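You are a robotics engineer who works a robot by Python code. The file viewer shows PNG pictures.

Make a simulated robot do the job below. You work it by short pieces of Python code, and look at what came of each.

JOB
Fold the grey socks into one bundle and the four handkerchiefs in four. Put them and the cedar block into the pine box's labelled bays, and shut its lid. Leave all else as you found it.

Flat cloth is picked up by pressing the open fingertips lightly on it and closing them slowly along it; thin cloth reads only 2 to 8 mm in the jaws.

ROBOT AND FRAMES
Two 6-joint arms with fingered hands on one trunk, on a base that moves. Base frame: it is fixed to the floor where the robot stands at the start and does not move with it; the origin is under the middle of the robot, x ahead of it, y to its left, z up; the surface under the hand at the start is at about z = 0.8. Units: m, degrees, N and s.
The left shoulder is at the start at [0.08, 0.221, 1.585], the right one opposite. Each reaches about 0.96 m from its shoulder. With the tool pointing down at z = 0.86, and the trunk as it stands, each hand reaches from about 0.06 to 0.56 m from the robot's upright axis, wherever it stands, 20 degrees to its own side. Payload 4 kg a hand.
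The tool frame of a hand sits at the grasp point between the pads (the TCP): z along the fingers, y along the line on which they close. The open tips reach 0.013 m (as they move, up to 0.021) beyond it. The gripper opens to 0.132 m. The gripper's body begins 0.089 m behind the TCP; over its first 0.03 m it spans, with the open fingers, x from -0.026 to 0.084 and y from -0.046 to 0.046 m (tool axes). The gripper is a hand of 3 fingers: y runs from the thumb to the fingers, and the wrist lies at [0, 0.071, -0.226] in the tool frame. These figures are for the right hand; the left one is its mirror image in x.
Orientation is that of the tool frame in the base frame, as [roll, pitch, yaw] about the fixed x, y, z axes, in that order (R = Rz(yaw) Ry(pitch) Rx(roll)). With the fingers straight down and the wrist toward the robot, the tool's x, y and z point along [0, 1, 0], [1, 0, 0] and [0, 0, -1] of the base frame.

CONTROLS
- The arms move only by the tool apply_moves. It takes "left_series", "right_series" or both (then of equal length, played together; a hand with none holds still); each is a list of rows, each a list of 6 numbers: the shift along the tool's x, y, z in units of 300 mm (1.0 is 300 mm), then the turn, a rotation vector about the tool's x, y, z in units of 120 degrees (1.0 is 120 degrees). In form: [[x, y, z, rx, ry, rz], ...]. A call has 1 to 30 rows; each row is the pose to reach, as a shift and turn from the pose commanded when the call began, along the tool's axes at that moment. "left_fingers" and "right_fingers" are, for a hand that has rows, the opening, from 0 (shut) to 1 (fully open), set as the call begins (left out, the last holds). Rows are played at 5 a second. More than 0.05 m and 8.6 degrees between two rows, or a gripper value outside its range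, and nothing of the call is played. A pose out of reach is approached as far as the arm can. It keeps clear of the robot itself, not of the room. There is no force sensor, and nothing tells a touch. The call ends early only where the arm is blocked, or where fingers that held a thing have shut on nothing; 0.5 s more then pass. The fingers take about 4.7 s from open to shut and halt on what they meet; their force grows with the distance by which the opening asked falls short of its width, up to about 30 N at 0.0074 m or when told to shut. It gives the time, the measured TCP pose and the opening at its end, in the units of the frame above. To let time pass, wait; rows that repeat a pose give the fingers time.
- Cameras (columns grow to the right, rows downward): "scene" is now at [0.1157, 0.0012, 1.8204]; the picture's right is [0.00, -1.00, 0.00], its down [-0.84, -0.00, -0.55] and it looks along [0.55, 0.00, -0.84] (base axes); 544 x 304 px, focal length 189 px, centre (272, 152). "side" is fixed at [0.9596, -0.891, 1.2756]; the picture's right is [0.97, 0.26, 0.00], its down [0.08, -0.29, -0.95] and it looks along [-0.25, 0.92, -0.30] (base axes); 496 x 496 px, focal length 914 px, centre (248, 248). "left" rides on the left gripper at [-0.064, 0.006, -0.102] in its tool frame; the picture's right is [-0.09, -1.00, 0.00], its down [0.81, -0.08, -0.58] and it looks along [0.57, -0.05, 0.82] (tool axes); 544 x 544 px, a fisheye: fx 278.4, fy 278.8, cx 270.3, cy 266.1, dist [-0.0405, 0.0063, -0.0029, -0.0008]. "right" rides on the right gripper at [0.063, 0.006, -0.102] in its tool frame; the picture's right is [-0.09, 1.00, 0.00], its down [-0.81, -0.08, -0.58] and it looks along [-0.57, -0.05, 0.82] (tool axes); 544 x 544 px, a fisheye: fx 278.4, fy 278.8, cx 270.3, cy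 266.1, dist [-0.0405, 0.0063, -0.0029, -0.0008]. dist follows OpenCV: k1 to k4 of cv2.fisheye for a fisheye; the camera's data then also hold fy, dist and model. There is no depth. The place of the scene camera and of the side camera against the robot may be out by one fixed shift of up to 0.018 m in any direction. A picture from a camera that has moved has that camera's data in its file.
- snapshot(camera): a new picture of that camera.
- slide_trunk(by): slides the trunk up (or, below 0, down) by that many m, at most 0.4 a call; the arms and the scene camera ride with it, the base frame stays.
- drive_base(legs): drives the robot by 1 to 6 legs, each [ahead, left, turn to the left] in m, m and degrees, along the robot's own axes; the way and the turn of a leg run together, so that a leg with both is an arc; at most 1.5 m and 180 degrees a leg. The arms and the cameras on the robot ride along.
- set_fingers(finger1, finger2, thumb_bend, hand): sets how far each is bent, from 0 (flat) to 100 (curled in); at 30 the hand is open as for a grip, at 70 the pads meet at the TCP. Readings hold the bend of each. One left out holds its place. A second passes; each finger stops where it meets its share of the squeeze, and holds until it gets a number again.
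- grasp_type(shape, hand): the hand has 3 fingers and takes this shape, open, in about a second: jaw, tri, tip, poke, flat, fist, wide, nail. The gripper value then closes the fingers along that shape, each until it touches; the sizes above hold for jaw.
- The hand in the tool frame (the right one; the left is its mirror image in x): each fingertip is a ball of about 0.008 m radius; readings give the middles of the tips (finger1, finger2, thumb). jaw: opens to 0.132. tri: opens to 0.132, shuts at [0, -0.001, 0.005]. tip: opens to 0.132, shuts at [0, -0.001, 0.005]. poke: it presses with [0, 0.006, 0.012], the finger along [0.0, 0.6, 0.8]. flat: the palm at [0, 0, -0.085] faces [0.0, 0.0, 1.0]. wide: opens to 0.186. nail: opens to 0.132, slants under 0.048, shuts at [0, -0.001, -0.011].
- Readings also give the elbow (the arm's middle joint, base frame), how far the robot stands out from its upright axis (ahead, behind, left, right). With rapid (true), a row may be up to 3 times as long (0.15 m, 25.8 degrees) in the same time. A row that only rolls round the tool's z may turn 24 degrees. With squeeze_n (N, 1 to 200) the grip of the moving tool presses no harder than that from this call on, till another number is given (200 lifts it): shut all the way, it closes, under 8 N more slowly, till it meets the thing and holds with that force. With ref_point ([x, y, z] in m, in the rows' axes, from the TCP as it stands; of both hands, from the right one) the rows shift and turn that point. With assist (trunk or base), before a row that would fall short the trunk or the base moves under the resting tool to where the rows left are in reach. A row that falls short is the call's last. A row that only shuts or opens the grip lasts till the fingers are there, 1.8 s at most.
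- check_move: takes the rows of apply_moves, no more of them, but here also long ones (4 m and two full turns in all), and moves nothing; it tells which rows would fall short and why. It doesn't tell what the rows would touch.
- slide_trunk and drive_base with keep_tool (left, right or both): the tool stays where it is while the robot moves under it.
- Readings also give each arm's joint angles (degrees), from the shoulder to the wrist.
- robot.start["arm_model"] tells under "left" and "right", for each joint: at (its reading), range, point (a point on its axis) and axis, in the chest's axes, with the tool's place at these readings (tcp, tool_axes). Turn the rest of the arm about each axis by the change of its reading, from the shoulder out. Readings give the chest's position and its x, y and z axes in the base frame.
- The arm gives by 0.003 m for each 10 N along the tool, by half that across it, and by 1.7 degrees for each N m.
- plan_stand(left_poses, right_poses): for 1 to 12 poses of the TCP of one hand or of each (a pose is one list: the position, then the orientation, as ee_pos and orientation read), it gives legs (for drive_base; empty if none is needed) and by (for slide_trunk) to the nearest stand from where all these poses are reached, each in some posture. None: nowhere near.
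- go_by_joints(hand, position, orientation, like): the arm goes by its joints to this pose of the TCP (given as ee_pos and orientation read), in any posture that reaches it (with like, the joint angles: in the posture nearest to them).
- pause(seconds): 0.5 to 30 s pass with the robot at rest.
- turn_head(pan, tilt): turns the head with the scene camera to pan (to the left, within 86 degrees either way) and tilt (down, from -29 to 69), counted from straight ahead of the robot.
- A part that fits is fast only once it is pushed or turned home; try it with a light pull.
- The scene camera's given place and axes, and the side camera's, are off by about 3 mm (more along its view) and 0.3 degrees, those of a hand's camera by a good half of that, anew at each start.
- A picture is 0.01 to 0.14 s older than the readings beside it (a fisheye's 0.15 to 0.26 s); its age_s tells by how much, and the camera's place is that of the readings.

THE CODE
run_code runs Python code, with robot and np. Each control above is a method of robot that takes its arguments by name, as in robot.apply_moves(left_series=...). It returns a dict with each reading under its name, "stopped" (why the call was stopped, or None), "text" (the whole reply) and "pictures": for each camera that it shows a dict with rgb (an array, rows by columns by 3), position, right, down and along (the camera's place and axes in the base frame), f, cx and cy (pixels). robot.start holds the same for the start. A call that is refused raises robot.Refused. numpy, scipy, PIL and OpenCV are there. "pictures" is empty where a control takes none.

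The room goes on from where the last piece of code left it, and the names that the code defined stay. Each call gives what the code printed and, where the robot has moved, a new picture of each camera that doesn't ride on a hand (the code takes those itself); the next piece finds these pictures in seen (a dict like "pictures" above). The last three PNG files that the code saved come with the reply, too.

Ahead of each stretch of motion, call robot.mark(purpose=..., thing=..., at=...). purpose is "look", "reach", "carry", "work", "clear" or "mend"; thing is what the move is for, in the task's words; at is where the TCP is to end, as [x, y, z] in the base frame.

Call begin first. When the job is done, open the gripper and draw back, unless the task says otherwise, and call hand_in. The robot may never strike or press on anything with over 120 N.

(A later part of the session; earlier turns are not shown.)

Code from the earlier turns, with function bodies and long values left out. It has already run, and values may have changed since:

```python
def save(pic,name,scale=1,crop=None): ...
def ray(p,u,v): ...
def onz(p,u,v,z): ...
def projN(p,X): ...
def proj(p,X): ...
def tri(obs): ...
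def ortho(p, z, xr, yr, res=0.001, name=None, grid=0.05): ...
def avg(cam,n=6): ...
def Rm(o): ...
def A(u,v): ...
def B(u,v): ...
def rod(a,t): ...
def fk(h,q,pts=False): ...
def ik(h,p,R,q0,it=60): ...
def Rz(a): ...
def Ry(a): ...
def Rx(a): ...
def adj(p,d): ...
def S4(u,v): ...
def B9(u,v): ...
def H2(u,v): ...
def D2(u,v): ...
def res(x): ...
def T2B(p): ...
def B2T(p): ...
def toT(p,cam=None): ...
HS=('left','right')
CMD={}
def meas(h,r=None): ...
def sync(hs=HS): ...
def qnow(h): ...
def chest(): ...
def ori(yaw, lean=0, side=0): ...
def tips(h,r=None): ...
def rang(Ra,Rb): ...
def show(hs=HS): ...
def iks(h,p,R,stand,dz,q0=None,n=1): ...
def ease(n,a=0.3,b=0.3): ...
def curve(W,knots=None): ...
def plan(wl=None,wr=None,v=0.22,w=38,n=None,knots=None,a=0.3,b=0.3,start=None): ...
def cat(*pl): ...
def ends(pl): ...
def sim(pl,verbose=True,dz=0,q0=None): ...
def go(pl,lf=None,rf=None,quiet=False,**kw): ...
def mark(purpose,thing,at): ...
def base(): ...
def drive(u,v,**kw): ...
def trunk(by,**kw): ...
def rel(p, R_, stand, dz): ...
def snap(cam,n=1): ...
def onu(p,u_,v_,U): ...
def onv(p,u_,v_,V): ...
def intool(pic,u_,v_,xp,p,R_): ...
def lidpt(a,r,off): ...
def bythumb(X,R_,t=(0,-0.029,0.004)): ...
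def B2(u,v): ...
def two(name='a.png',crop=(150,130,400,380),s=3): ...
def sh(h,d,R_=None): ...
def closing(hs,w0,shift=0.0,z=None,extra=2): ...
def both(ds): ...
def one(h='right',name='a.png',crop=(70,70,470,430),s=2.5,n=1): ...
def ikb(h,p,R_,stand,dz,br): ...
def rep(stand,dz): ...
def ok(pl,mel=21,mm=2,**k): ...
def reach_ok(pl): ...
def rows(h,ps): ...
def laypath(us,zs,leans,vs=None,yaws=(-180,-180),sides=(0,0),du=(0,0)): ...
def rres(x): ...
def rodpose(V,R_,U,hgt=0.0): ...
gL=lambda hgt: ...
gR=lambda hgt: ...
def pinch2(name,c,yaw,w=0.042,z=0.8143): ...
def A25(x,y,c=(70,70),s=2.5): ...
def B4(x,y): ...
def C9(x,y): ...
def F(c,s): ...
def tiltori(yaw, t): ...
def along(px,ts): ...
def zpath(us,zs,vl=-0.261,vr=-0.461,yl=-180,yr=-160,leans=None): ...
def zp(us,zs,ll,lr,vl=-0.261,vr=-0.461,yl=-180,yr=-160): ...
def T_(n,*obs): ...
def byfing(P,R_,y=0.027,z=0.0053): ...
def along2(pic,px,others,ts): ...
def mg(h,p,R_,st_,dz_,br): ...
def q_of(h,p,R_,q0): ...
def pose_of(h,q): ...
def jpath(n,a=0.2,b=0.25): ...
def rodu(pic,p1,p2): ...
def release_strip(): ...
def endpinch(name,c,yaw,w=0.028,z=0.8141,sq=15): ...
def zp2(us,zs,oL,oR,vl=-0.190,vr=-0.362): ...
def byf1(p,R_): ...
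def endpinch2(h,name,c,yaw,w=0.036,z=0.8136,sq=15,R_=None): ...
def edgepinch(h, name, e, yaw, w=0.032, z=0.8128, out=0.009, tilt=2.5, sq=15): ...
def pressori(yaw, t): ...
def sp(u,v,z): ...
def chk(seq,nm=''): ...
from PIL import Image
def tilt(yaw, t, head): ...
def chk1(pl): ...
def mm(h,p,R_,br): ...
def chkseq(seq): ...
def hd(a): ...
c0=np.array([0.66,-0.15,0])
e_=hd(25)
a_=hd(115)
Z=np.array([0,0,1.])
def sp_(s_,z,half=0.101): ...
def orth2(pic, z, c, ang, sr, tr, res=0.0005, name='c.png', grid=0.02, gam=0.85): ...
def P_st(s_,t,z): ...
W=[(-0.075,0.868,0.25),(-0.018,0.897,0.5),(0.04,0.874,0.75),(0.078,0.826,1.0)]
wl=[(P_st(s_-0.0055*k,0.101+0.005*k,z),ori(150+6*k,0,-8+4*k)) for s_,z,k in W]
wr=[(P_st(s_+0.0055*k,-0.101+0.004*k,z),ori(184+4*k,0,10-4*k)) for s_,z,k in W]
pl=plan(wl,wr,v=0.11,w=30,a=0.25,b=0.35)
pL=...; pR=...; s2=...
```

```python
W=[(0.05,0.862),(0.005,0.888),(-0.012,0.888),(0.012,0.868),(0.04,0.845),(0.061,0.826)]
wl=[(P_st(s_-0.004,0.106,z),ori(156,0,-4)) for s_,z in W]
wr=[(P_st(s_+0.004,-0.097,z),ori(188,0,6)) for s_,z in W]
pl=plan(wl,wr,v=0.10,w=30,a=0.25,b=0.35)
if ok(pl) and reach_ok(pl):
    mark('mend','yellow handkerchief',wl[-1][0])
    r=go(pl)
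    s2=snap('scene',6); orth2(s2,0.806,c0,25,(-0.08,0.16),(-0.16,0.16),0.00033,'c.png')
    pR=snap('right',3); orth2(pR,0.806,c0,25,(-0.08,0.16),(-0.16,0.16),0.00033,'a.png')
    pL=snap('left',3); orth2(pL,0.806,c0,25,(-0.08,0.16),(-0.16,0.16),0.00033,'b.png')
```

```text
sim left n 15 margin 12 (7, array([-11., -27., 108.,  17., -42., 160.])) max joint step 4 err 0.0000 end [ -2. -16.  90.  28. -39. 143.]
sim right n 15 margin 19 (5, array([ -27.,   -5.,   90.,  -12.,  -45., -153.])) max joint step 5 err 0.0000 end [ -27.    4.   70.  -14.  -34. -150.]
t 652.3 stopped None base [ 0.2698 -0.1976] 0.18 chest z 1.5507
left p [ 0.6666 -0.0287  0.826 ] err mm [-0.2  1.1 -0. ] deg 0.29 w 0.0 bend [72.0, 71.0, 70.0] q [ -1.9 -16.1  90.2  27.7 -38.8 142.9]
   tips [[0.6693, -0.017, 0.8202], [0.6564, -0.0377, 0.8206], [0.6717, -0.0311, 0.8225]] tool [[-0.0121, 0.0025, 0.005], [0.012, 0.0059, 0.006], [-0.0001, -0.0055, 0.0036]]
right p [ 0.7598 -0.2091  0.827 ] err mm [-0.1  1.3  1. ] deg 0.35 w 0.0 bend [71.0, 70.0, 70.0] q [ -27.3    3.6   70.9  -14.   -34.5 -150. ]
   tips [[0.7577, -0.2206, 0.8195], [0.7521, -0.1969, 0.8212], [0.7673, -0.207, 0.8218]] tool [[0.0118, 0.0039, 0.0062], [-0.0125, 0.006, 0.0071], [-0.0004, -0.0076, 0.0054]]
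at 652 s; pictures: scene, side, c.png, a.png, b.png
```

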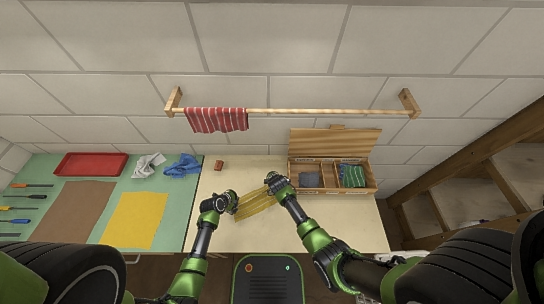

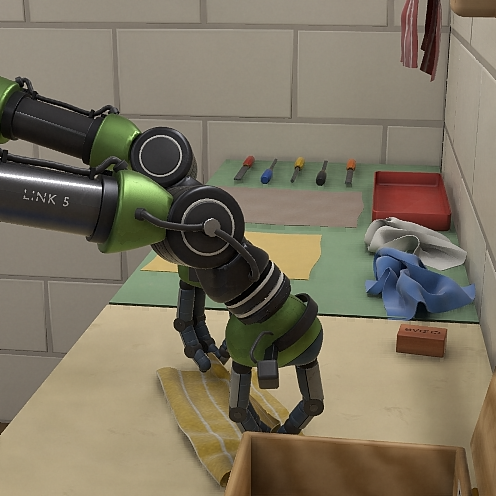

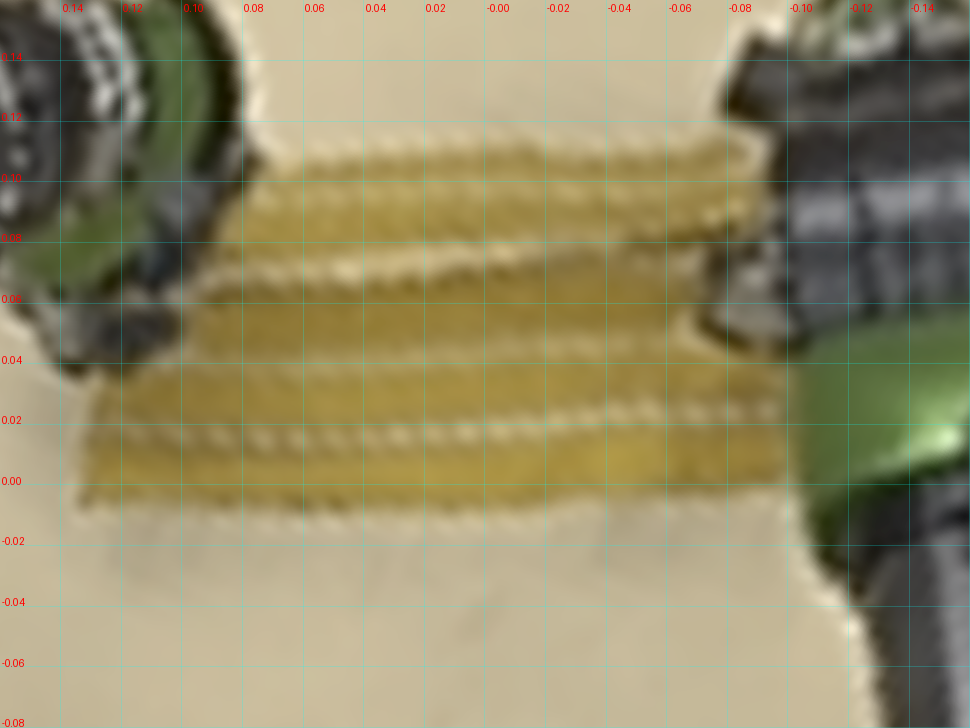

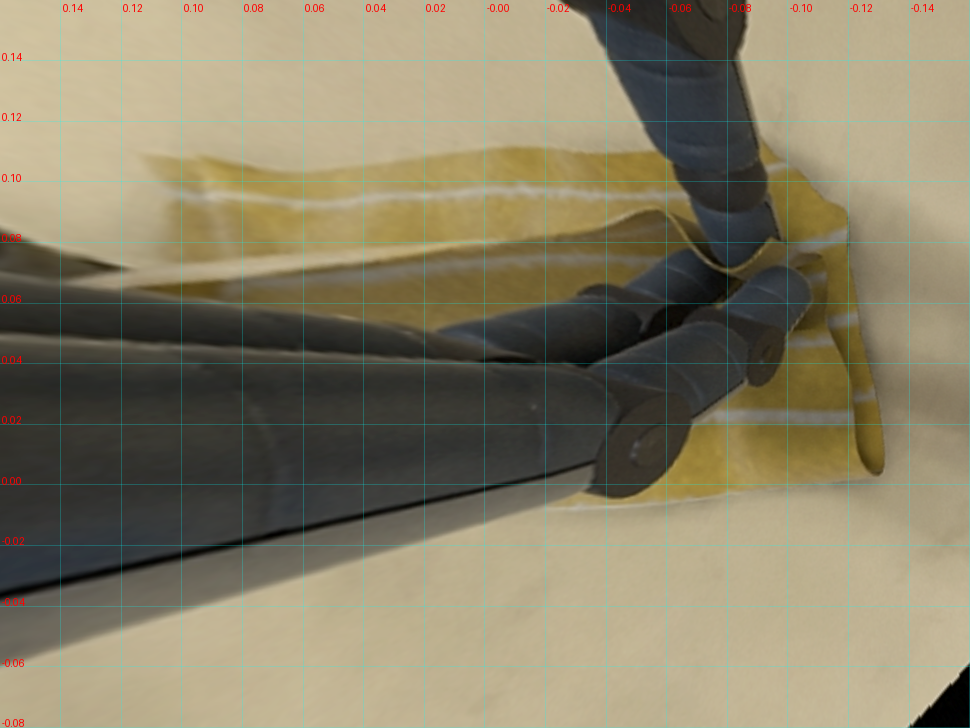

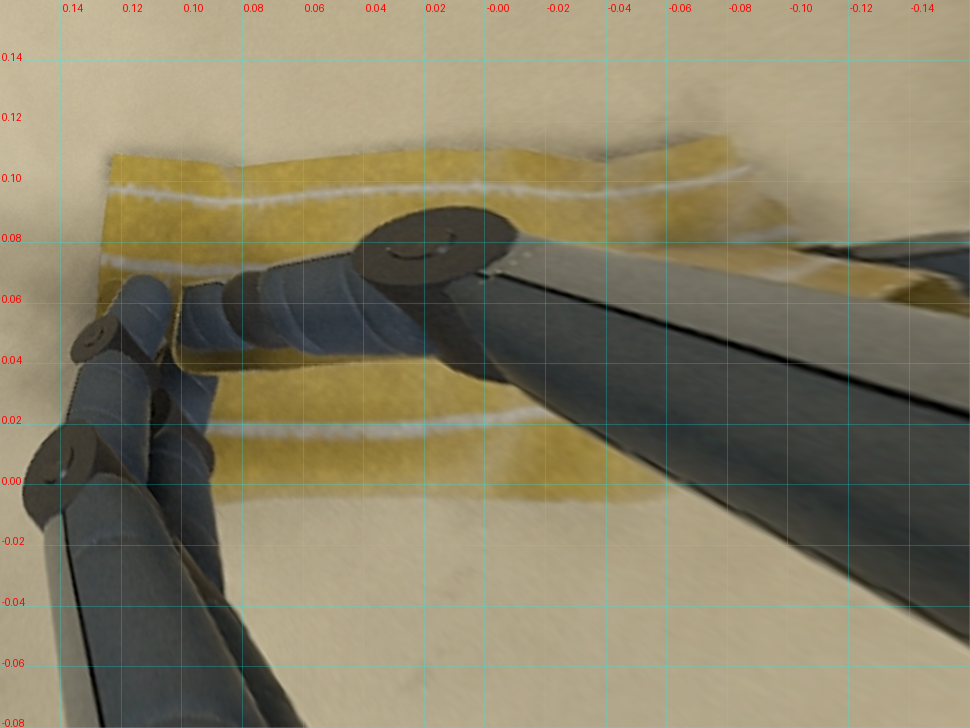

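```python
prof=[(0.0,0.0),(0.002,0.0),(0.006,0.0),(0.012,0.0),(0.02,0.0),(0.03,0.001),(0.041,0.004),(0.051,0.012),(0.057,0.028),(0.058,0.05),(0.055,0.068),(0.053,0.076)]
pl={h:[(CMD[h][0]+d*e_+Z*dzz,CMD[h][1]) for d,dzz in prof] for h in HS}
if ok(pl) and reach_ok(pl):
    mark('clear','yellow handkerchief',pl['left'][-1][0])
    r=go(pl,lf=0.024,rf=0.024)
    s2=snap('scene',6); orth2(s2,0.806,c0,25,(-0.08,0.16),(-0.16,0.16),0.00033,'c.png')
    pR=snap('right',3); orth2(pR,0.806,c0,25,(-0.08,0.16),(-0.16,0.16),0.00033,'a.png')
    pL=snap('left',3); orth2(pL,0.806,c0,25,(-0.08,0.16),(-0.16,0.16),0.00033,'b.png')
```

```text
sim left n 12 margin 26 (11, array([  3., -11.,  99.,  25., -53., 146.])) max joint step 4 err 0.0001 end [  3. -11.  99.  25. -53. 146.]
sim right n 12 margin 18 (11, array([ -27.,    9.,   76.,  -11.,  -46., -154.])) max joint step 5 err 0.0001 end [ -27.    9.   76.  -11.  -46. -154.]
t 655.9 stopped None base [ 0.2698 -0.1976] 0.18 chest z 1.5507
left p [ 0.7149 -0.0061  0.9021] err mm [0.  1.3 0.1] deg 0.29 w 0.0253 bend [63.0, 63.0, 62.0] q [  2.7 -12.1 100.1  24.9 -53.2 145.7]
   tips [[0.7014, 0.0129, 0.8956], [0.6916, -0.0091, 0.8969], [0.7334, -0.0152, 0.8979]] tool [[-0.0123, 0.0202, 0.0053], [0.0119, 0.0202, 0.0054], [0.0005, -0.0205, 0.0048]]
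right p [ 0.8081 -0.187   0.9032] err mm [0.1 1.1 1.2] deg 0.29 w 0.0238 bend [63.0, 63.0, 62.0] q [ -27.     8.7   77.8  -10.7  -46.2 -154.3]
   tips [[0.7901, -0.2012, 0.8966], [0.7864, -0.1776, 0.8973], [0.8287, -0.1838, 0.8998]] tool [[0.0122, 0.0199, 0.005], [-0.0117, 0.0202, 0.0069], [0.0001, -0.0208, 0.0037]]
at 656 s; pictures: scene, side, c.png, a.png, b.png
```

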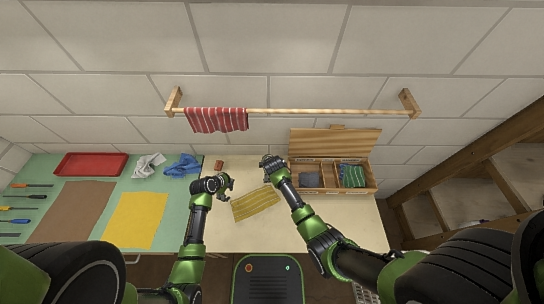

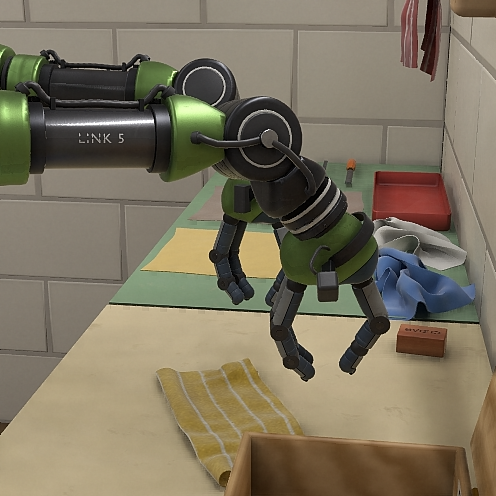

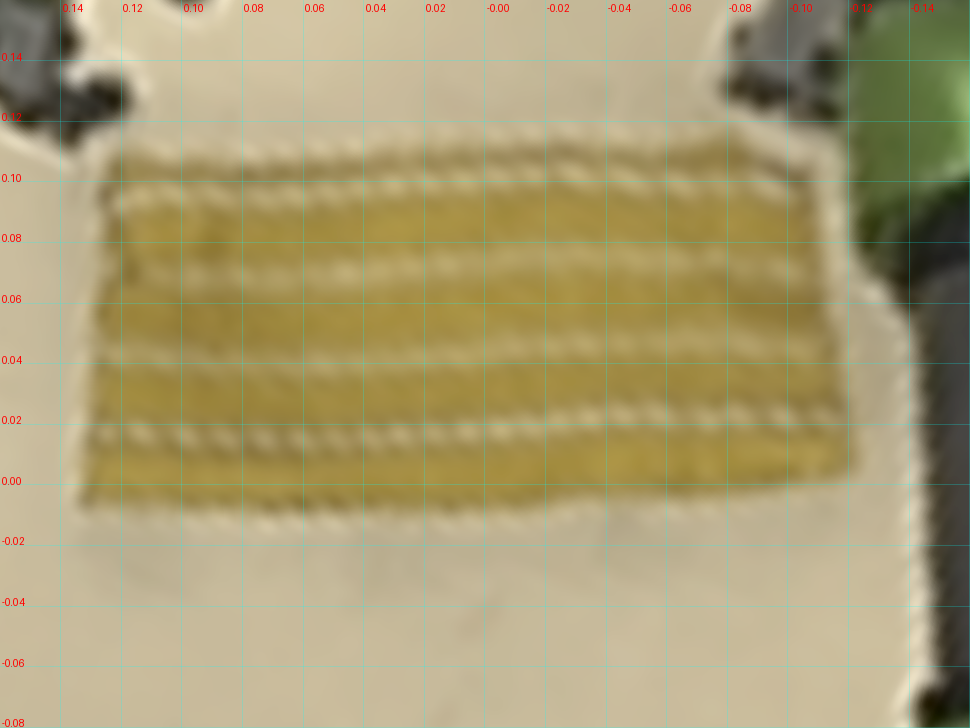

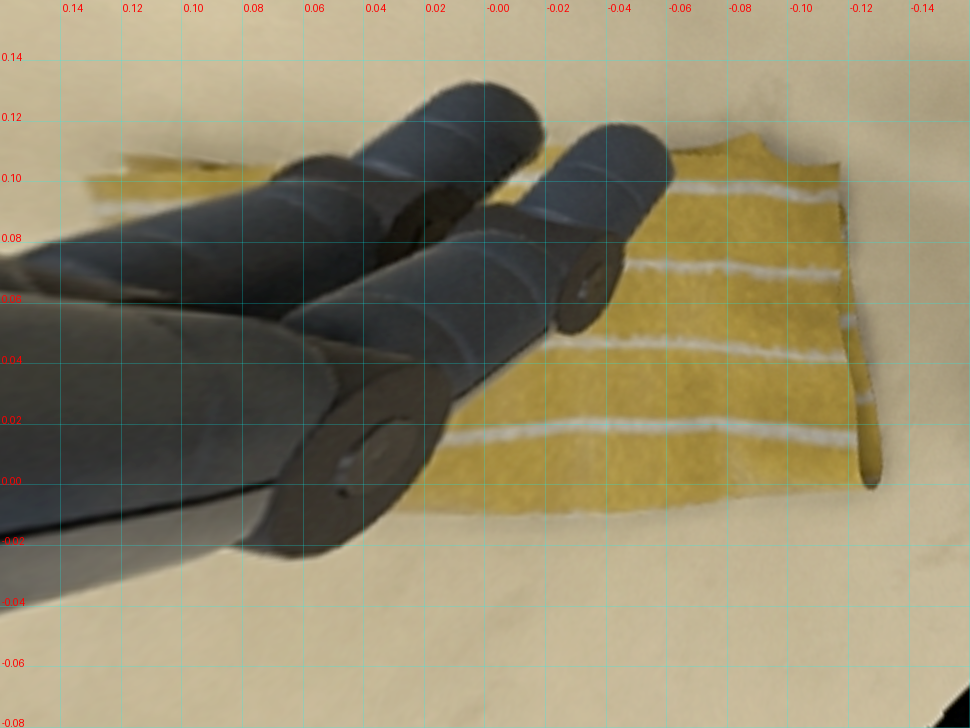

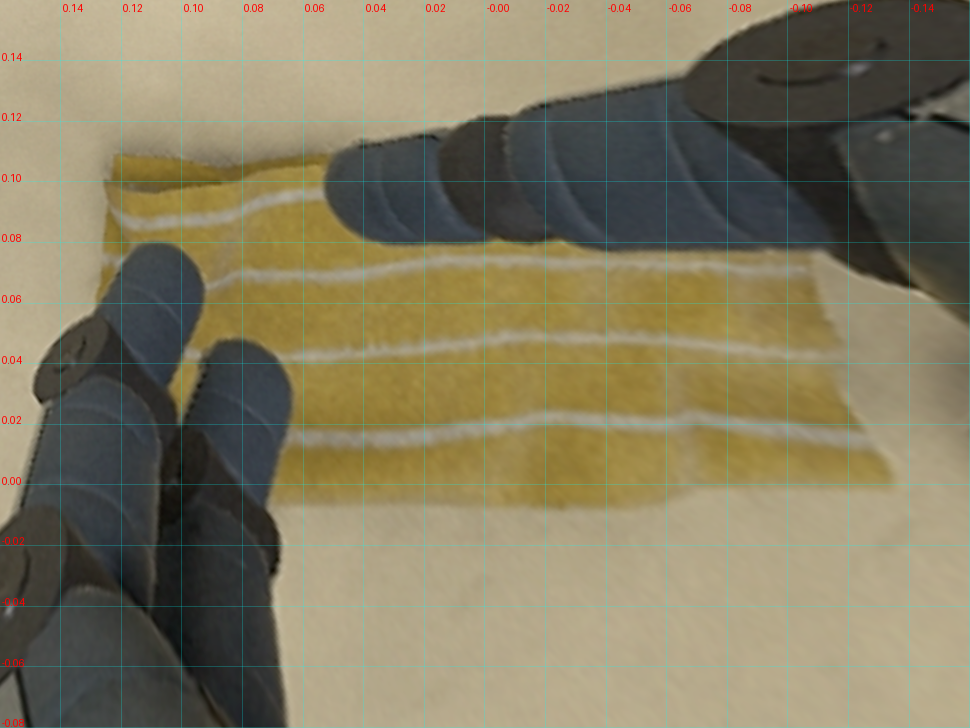

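```python
YW=116.5
pc=P_st(0.054,0.005,0.8132)
print(pc,mm('right',pc,pressori(YW,1),-1),[mm('right',pc+Z*d,tilt(YW,t,26),-1) for d,t in ((0.03,0),(0.05,10),(0.1,18),(0.15,22))])
for s_,z,t in ((0.15,0.86,20),(0.105,0.83,18),(0.105,0.9,15),(0.105,0.95,15)):
    print(mm('left',P_st(s_,0.005,z),tilt(YW,t,206),1))
LS=(P_st(0.165,0.02,0.865),tilt(YW+4,18,206))
wl=[(P_st(0.15,0.08,0.895),tilt(138,9,206)),LS]
wr=[(P_st(0.085,-0.06,0.895),ori(155,0,3)),(pc+Z*0.05,ori(122,0,0)),(pc+Z*0.022,pressori(YW,1))]
pl=plan(wl,wr,v=0.15,w=38,b=0.4)
print(ok(pl),chk1(pl))
seq=[(LS[0],LS[1],pc+Z*0.022,pressori(YW,1)),(LS[0],LS[1],pc,pressori(YW,1)),(LS[0],LS[1],pc+Z*0.03,tilt(YW,12,26)),(P_st(0.103,0.005,0.828),tilt(YW,18,206),pc+Z*0.03,tilt(YW,14,26))]
print(chkseq(seq))
```

```text
[ 0.70682753 -0.12264707  0.8132    ] (22, [-48, 26, 37, -36, -81, -57]) [(27, [-48, 22, 49, -37, -88, -61]), (27, [-50, 13, 64, -40, -88, -58]), (24, [-52, 7, 80, -43, -91, -58]), (20, [-52, 4, 91, -45, -95, -60])]
(36, [-1, 21, 51, 46, -74, 110])
(41, [-4, 14, 56, 46, -69, 110])
(38, [-5, 8, 77, 42, -77, 120])
(31, [-5, 7, 87, 41, -84, 126])
sim left n 13 margin 27 (0, array([  3., -11.,  99.,  26., -54., 145.])) max joint step 6 err 0.0001 end [  1.  20.  55.  44. -73. 113.]
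sim right n 13 margin 20 (0, array([ -27.,    9.,   77.,  -13.,  -47., -152.])) max joint step 10 err 0.0000 end [-47.  23.  47. -36. -86. -61.]
True (True, 'every row is in reach left fingertips at the last pose, as now bent (base frame): [[0.798, 0.055, 0.858], [0.78, 0.041, 0.865], [0.814, 0.016, 0.861]] right fingertips at the last pose, as now bent (b')
every row is in reach
at 656 s; pictures: scene, side
```

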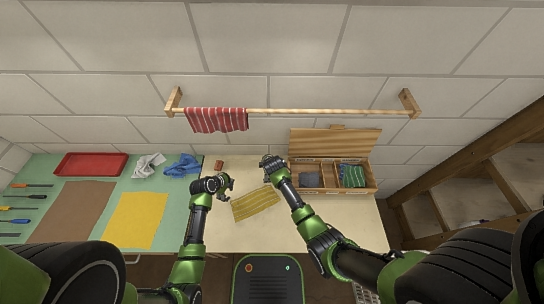

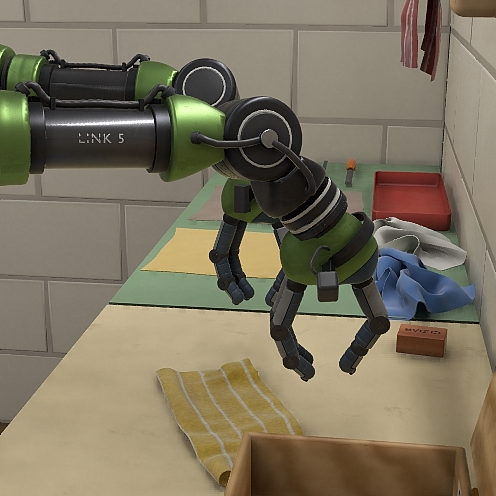

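```python
Rp=pressori(YW,1)
pl2=plan(None,[(pc,Rp)],n=4,a=0.0,b=0.7,start={'right':pl['right'][-1]})
pl=plan(wl,wr,v=0.15,w=38,b=0.25)
pl={'left':pl['left']+[pl['left'][-1]]*4,'right':pl['right']+pl2['right']}
mark('reach','yellow handkerchief',pc)
r=go(pl,rf=0.04,lf=0.03)
print('give',meas('right')[0]-CMD['right'][0])
two('a.png',crop=(100,90,440,430),s=2.0)
```

```text
t 659.5 stopped None base [ 0.2698 -0.1976] 0.18 chest z 1.5507
left p [ 0.8002 -0.0611  0.8655] err mm [-0.8  1.   0.5] deg 0.48 w 0.0306 bend [61.0, 61.0, 61.0] q [  0.8  18.   57.5  43.5 -72.9 113.8]
   tips [[0.7974, -0.036, 0.8578], [0.7776, -0.0479, 0.8652], [0.8117, -0.0827, 0.8606]] tool [[-0.0123, 0.0229, 0.0048], [0.012, 0.0229, 0.0047], [-0.0003, -0.0245, 0.0044]]
right p [ 0.707  -0.1207  0.8155] err mm [0.2 1.9 2.3] deg 0.24 w 0.0397 bend [58.0, 58.0, 58.0] q [-47.7  24.8  39.3 -36.4 -82.3 -57.5]
   tips [[0.6838, -0.1007, 0.8114], [0.7053, -0.09, 0.8104], [0.7201, -0.1464, 0.8114]] tool [[0.012, 0.0281, 0.0046], [-0.012, 0.0282, 0.0056], [-0.0003, -0.0289, 0.0036]]
give [0.00020331 0.0019429  0.0023    ]
at 660 s; pictures: scene, side, a.png
```

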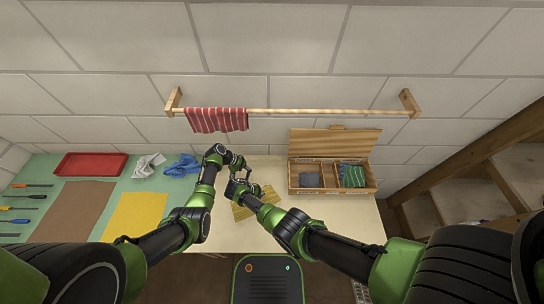

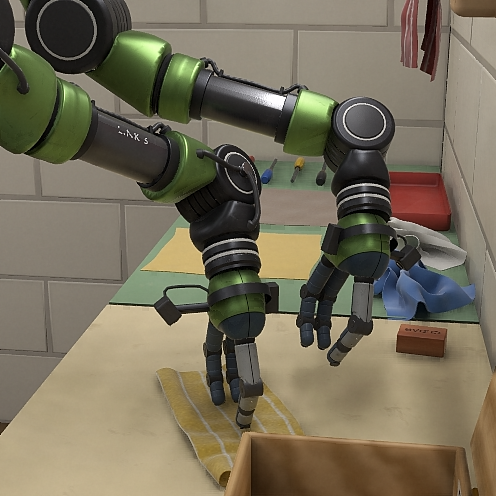

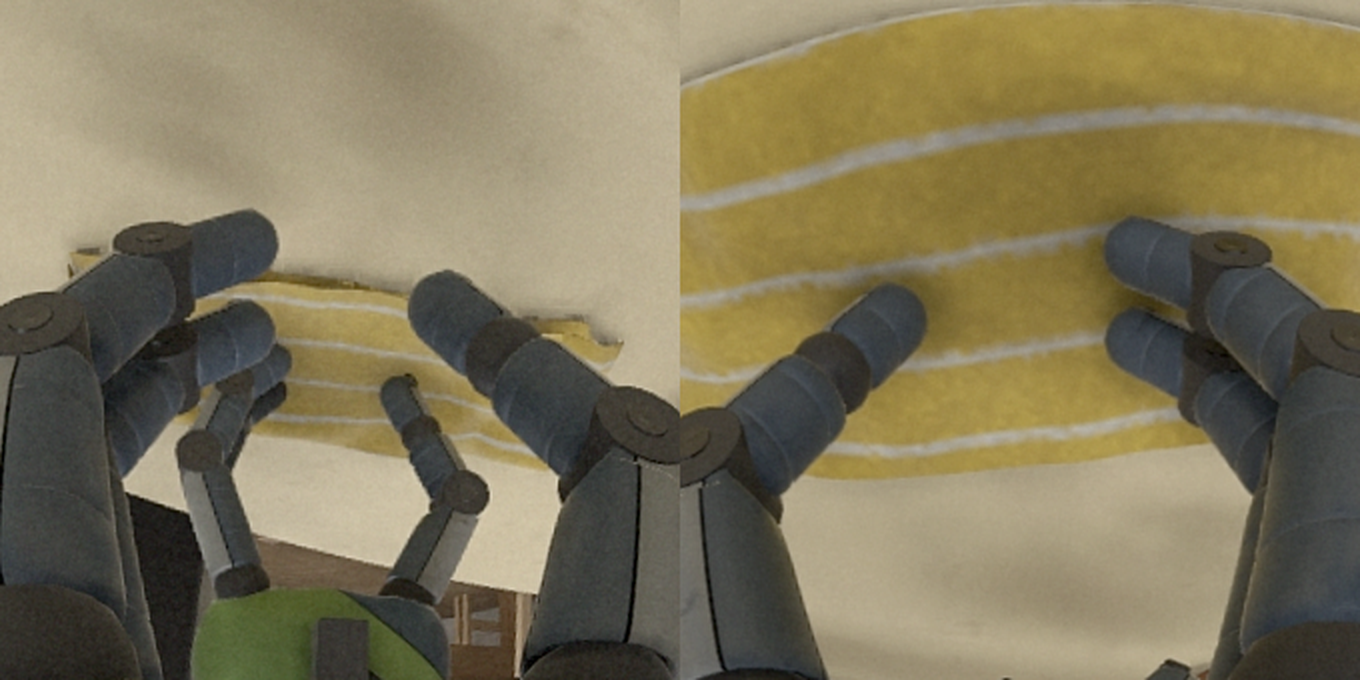

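```python
mark('work','yellow handkerchief',pc)
r=go(closing(['right'],0.04,0,z=0.8126,extra=1),rf=0,squeeze_n=15)
pR=one('right','a.png',crop=(100,70,440,410),s=2.7,n=2)
pL=one('left','b.png',crop=(100,170,440,400),s=3.5,n=2)
s=snap('side',2); Image.fromarray(s['rgb'][330:496,130:330]).resize((1000,830),Image.LANCZOS).save('c.png')
```

```text
t 663.3 stopped None base [ 0.2698 -0.1976] 0.18 chest z 1.5507
right p [ 0.7075 -0.1201  0.8165] err mm [0.7 2.6 3.9] deg 0.36 w 0.0 bend [71.0, 71.0, 69.0] q [-47.6  24.7  39.9 -36.2 -82.4 -57.8]
   tips [[0.6942, -0.1202, 0.8109], [0.7158, -0.1103, 0.81], [0.7123, -0.1304, 0.8121]] tool [[0.012, 0.0056, 0.0057], [-0.0117, 0.0049, 0.0066], [0.0003, -0.0115, 0.0042]]
at 663 s; pictures: scene, side, a.png, b.png, c.png
```

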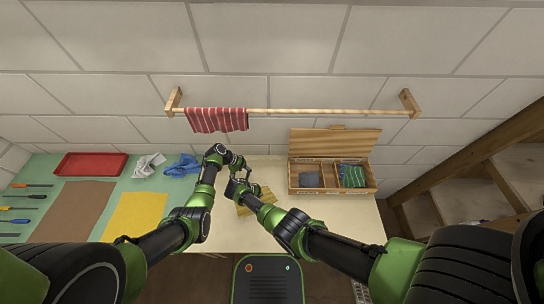

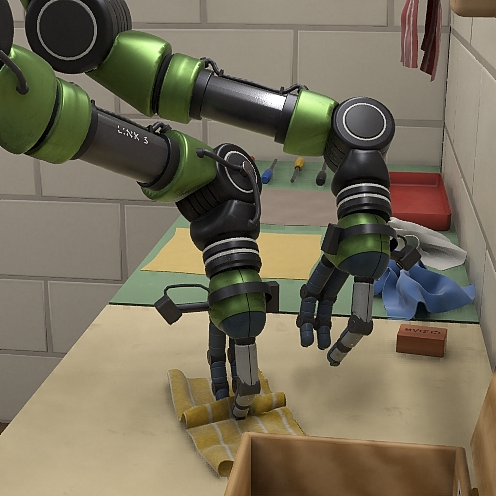

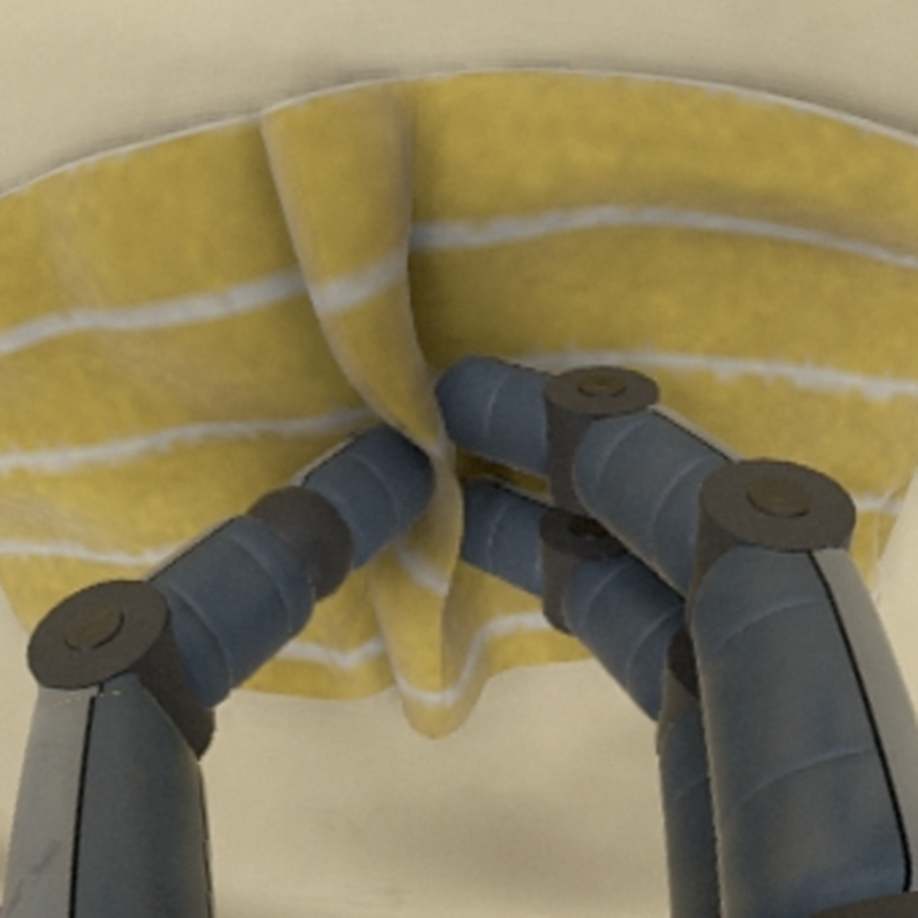

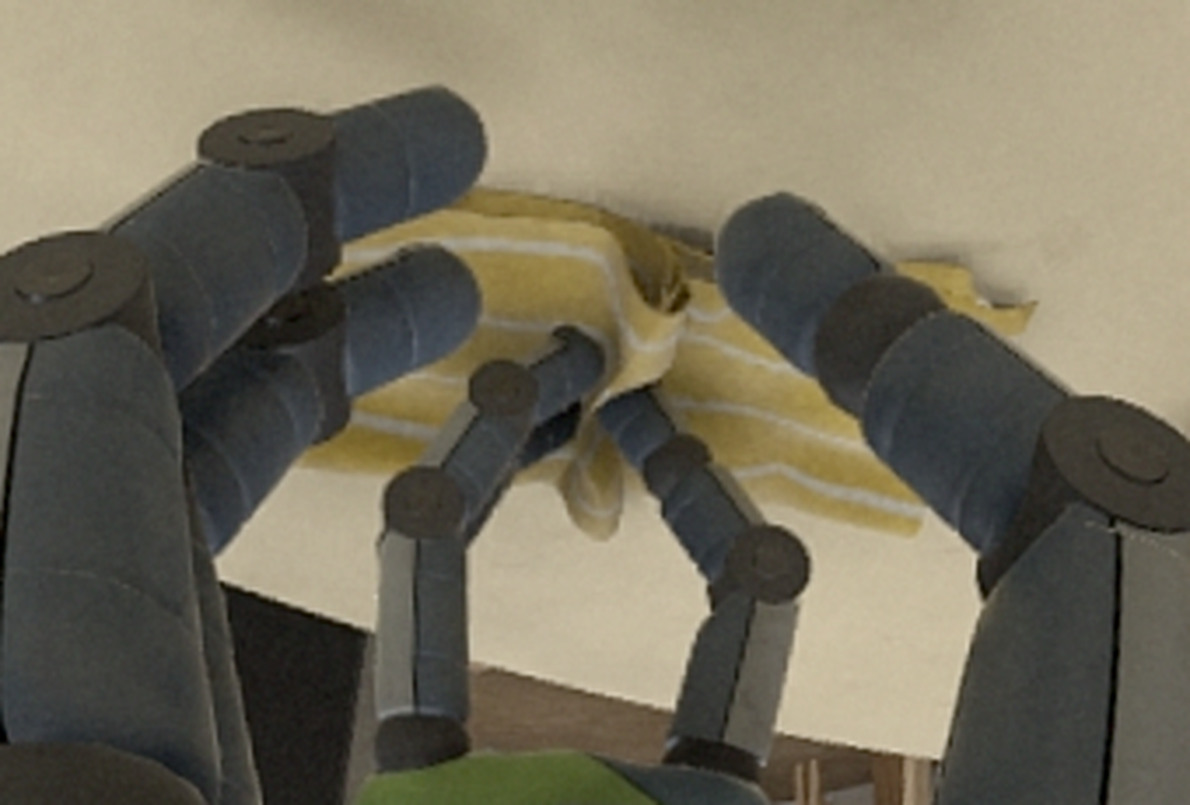

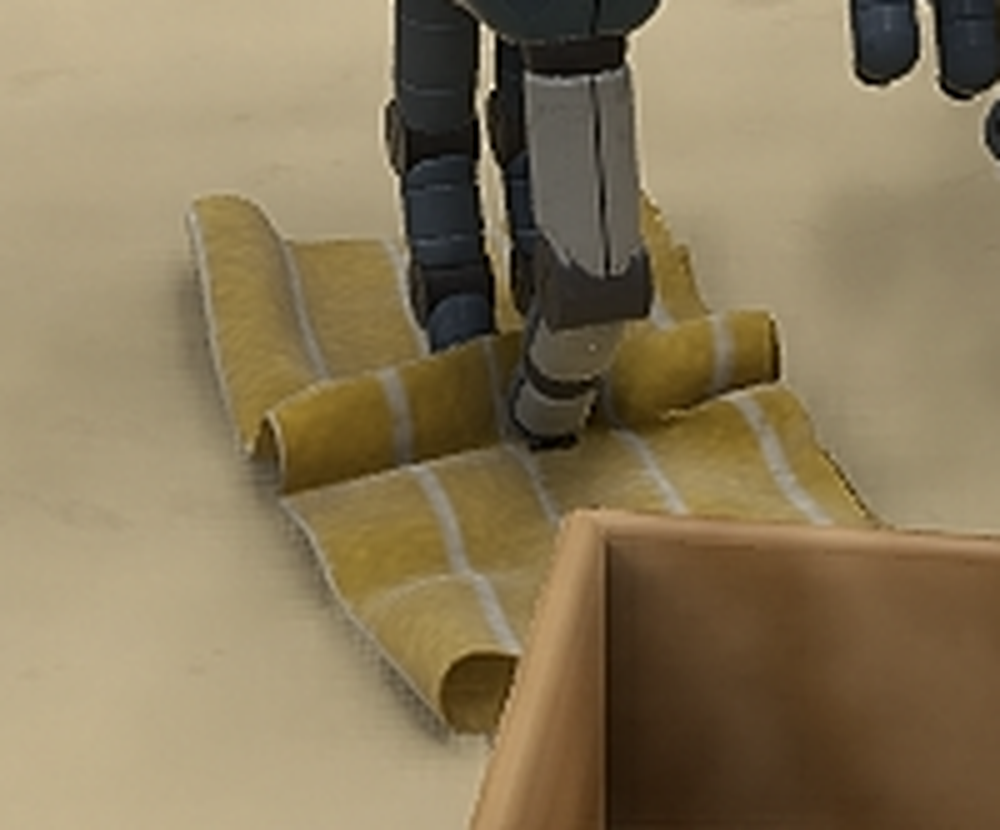

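```python
print([(d,t,mm('right',pc+Z*d,tilt(YW,t,116),-1)[0]) for d in (0.04,0.08,0.12,0.16) for t in (0,10,20)])
pl=plan(None,[(pc+Z*0.045,ori(YW))],v=0.06,a=0.4,b=0.4)
mark('work','yellow handkerchief',pl['right'][-1][0])
r=go(pl)
pR=one('right','a.png',crop=(100,40,440,380),s=2.7,n=2)
pL=one('left','b.png',crop=(100,170,440,400),s=3.5,n=2)
s=snap('side',2); Image.fromarray(s['rgb'][330:496,130:330]).resize((1000,830),Image.LANCZOS).save('c.png')
```

```text
[(0.04, 0, 25), (0.04, 10, 29), (0.04, 20, 33), (0.08, 0, 18), (0.08, 10, 22), (0.08, 20, 26), (0.12, 0, 12), (0.12, 10, 15), (0.12, 20, 19), (0.16, 0, 7), (0.16, 10, 10), (0.16, 20, 13)]
t 664.9 stopped None base [ 0.2698 -0.1976] 0.18 chest z 1.5507
right p [ 0.707  -0.1207  0.8596] err mm [0.2 1.9 1.4] deg 0.24 w 0.0 bend [71.0, 71.0, 69.0] q [-48.1  19.9  55.2 -36.7 -91.8 -63.8]
   tips [[0.6934, -0.1203, 0.8539], [0.7153, -0.1116, 0.8536], [0.7118, -0.1311, 0.8554]] tool [[0.012, 0.0064, 0.0057], [-0.0114, 0.0045, 0.006], [0.0003, -0.0115, 0.0042]]
at 665 s; pictures: scene, side, a.png, b.png, c.png
```

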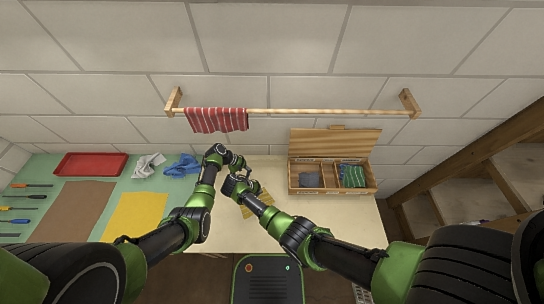

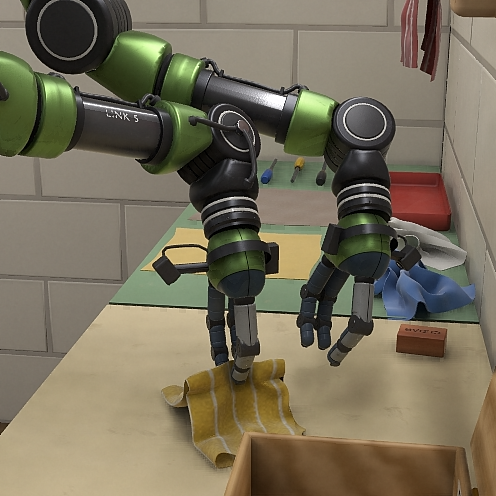

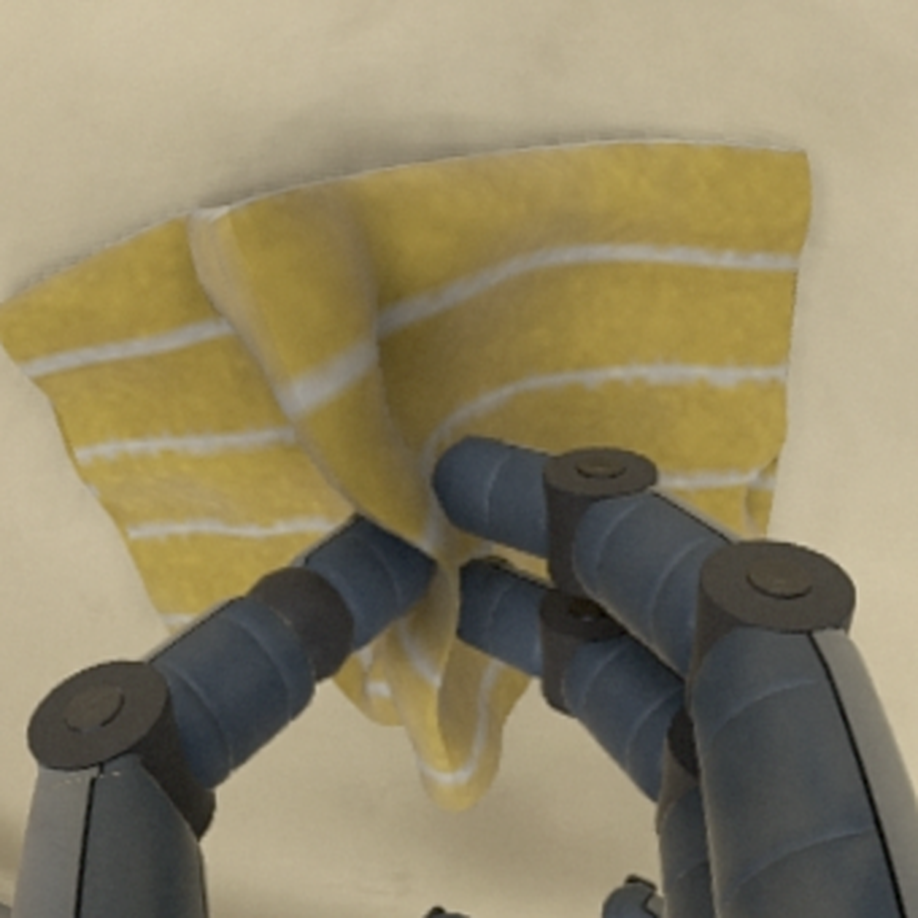

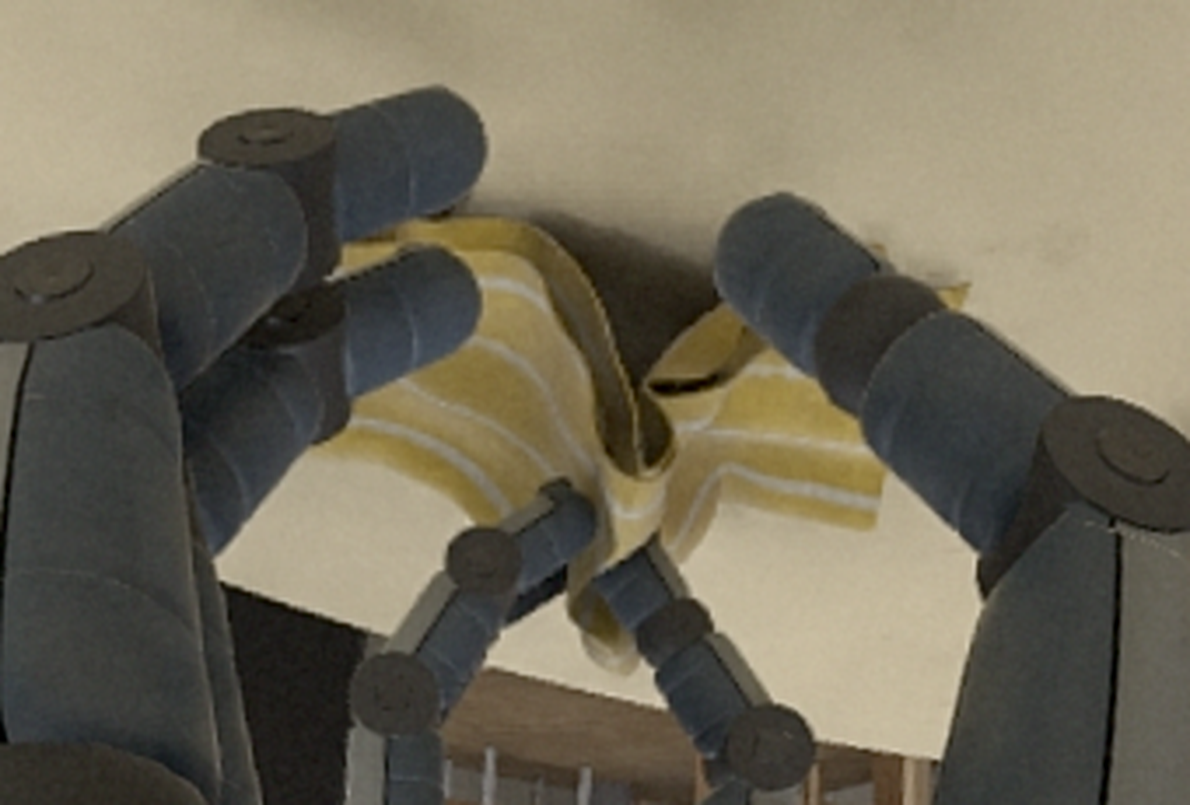

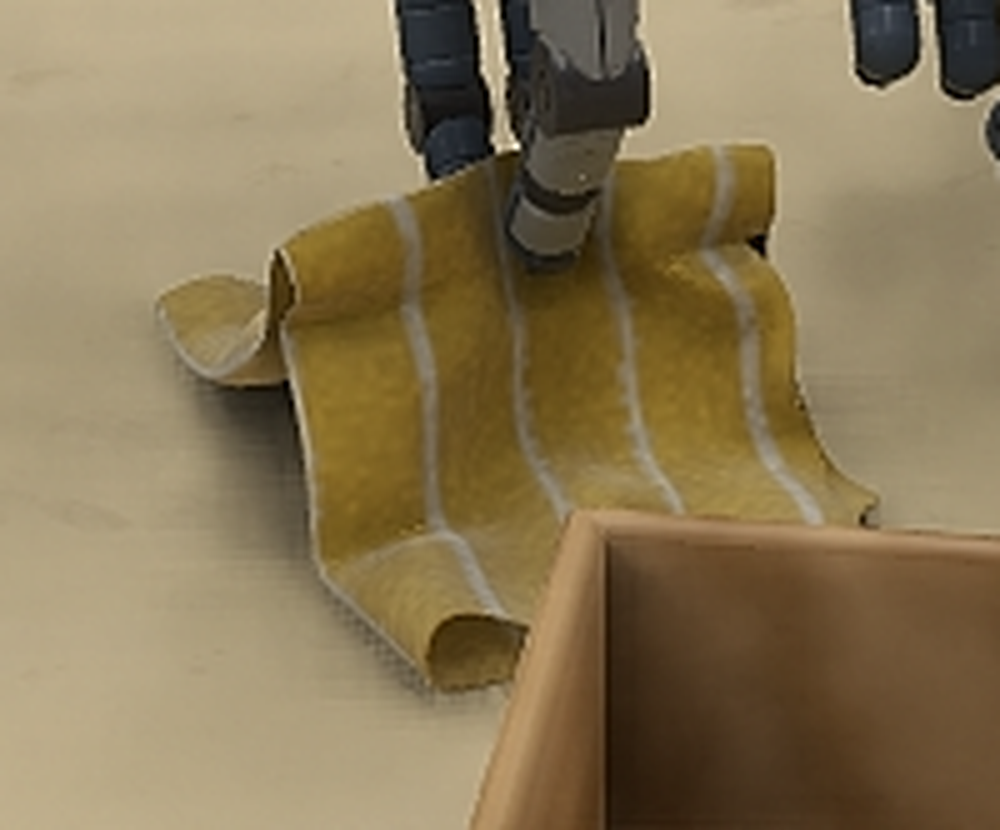

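```python
pl=plan(None,[(pc+Z*0.10,tilt(YW,6,116)),(pc+Z*0.155+np.array([0,-0.015,0]),tilt(YW,12,116))],v=0.09,a=0.3,b=0.4)
if ok(pl) and reach_ok(pl):
    mark('work','yellow handkerchief',pl['right'][-1][0])
    r=go(pl,squeeze_n=18)
    pR=one('right','a.png',crop=(100,40,440,380),s=2.7,n=2)
    pL=one('left','b.png',crop=(100,200,440,470),s=3.2,n=2)
    s=snap('side',2); Image.fromarray(s['rgb'][240:440,130:330]).resize((1000,1000),Image.LANCZOS).save('c.png')
```

```text
sim right n 9 margin 11 (8, array([ -41.,   12.,   86.,  -28., -104.,  -81.])) max joint step 5 err 0.0000 end [ -41.   12.   86.  -28. -104.  -81.]
t 667.2 stopped None base [ 0.2698 -0.1976] 0.18 chest z 1.5507
right p [ 0.7064 -0.1364  0.9694] err mm [-0.4  1.2  1.2] deg 0.23 w 0.0 bend [71.0, 71.0, 69.0] q [ -41.3   11.6   87.3  -28.  -104.4  -80.7]
   tips [[0.6935, -0.1366, 0.9656], [0.7138, -0.1259, 0.9649], [0.7105, -0.1451, 0.963]] tool [[0.0116, 0.0047, 0.0048], [-0.0113, 0.0051, 0.0057], [0.0002, -0.0107, 0.0043]]
at 668 s; pictures: scene, side, a.png, b.png, c.png
```

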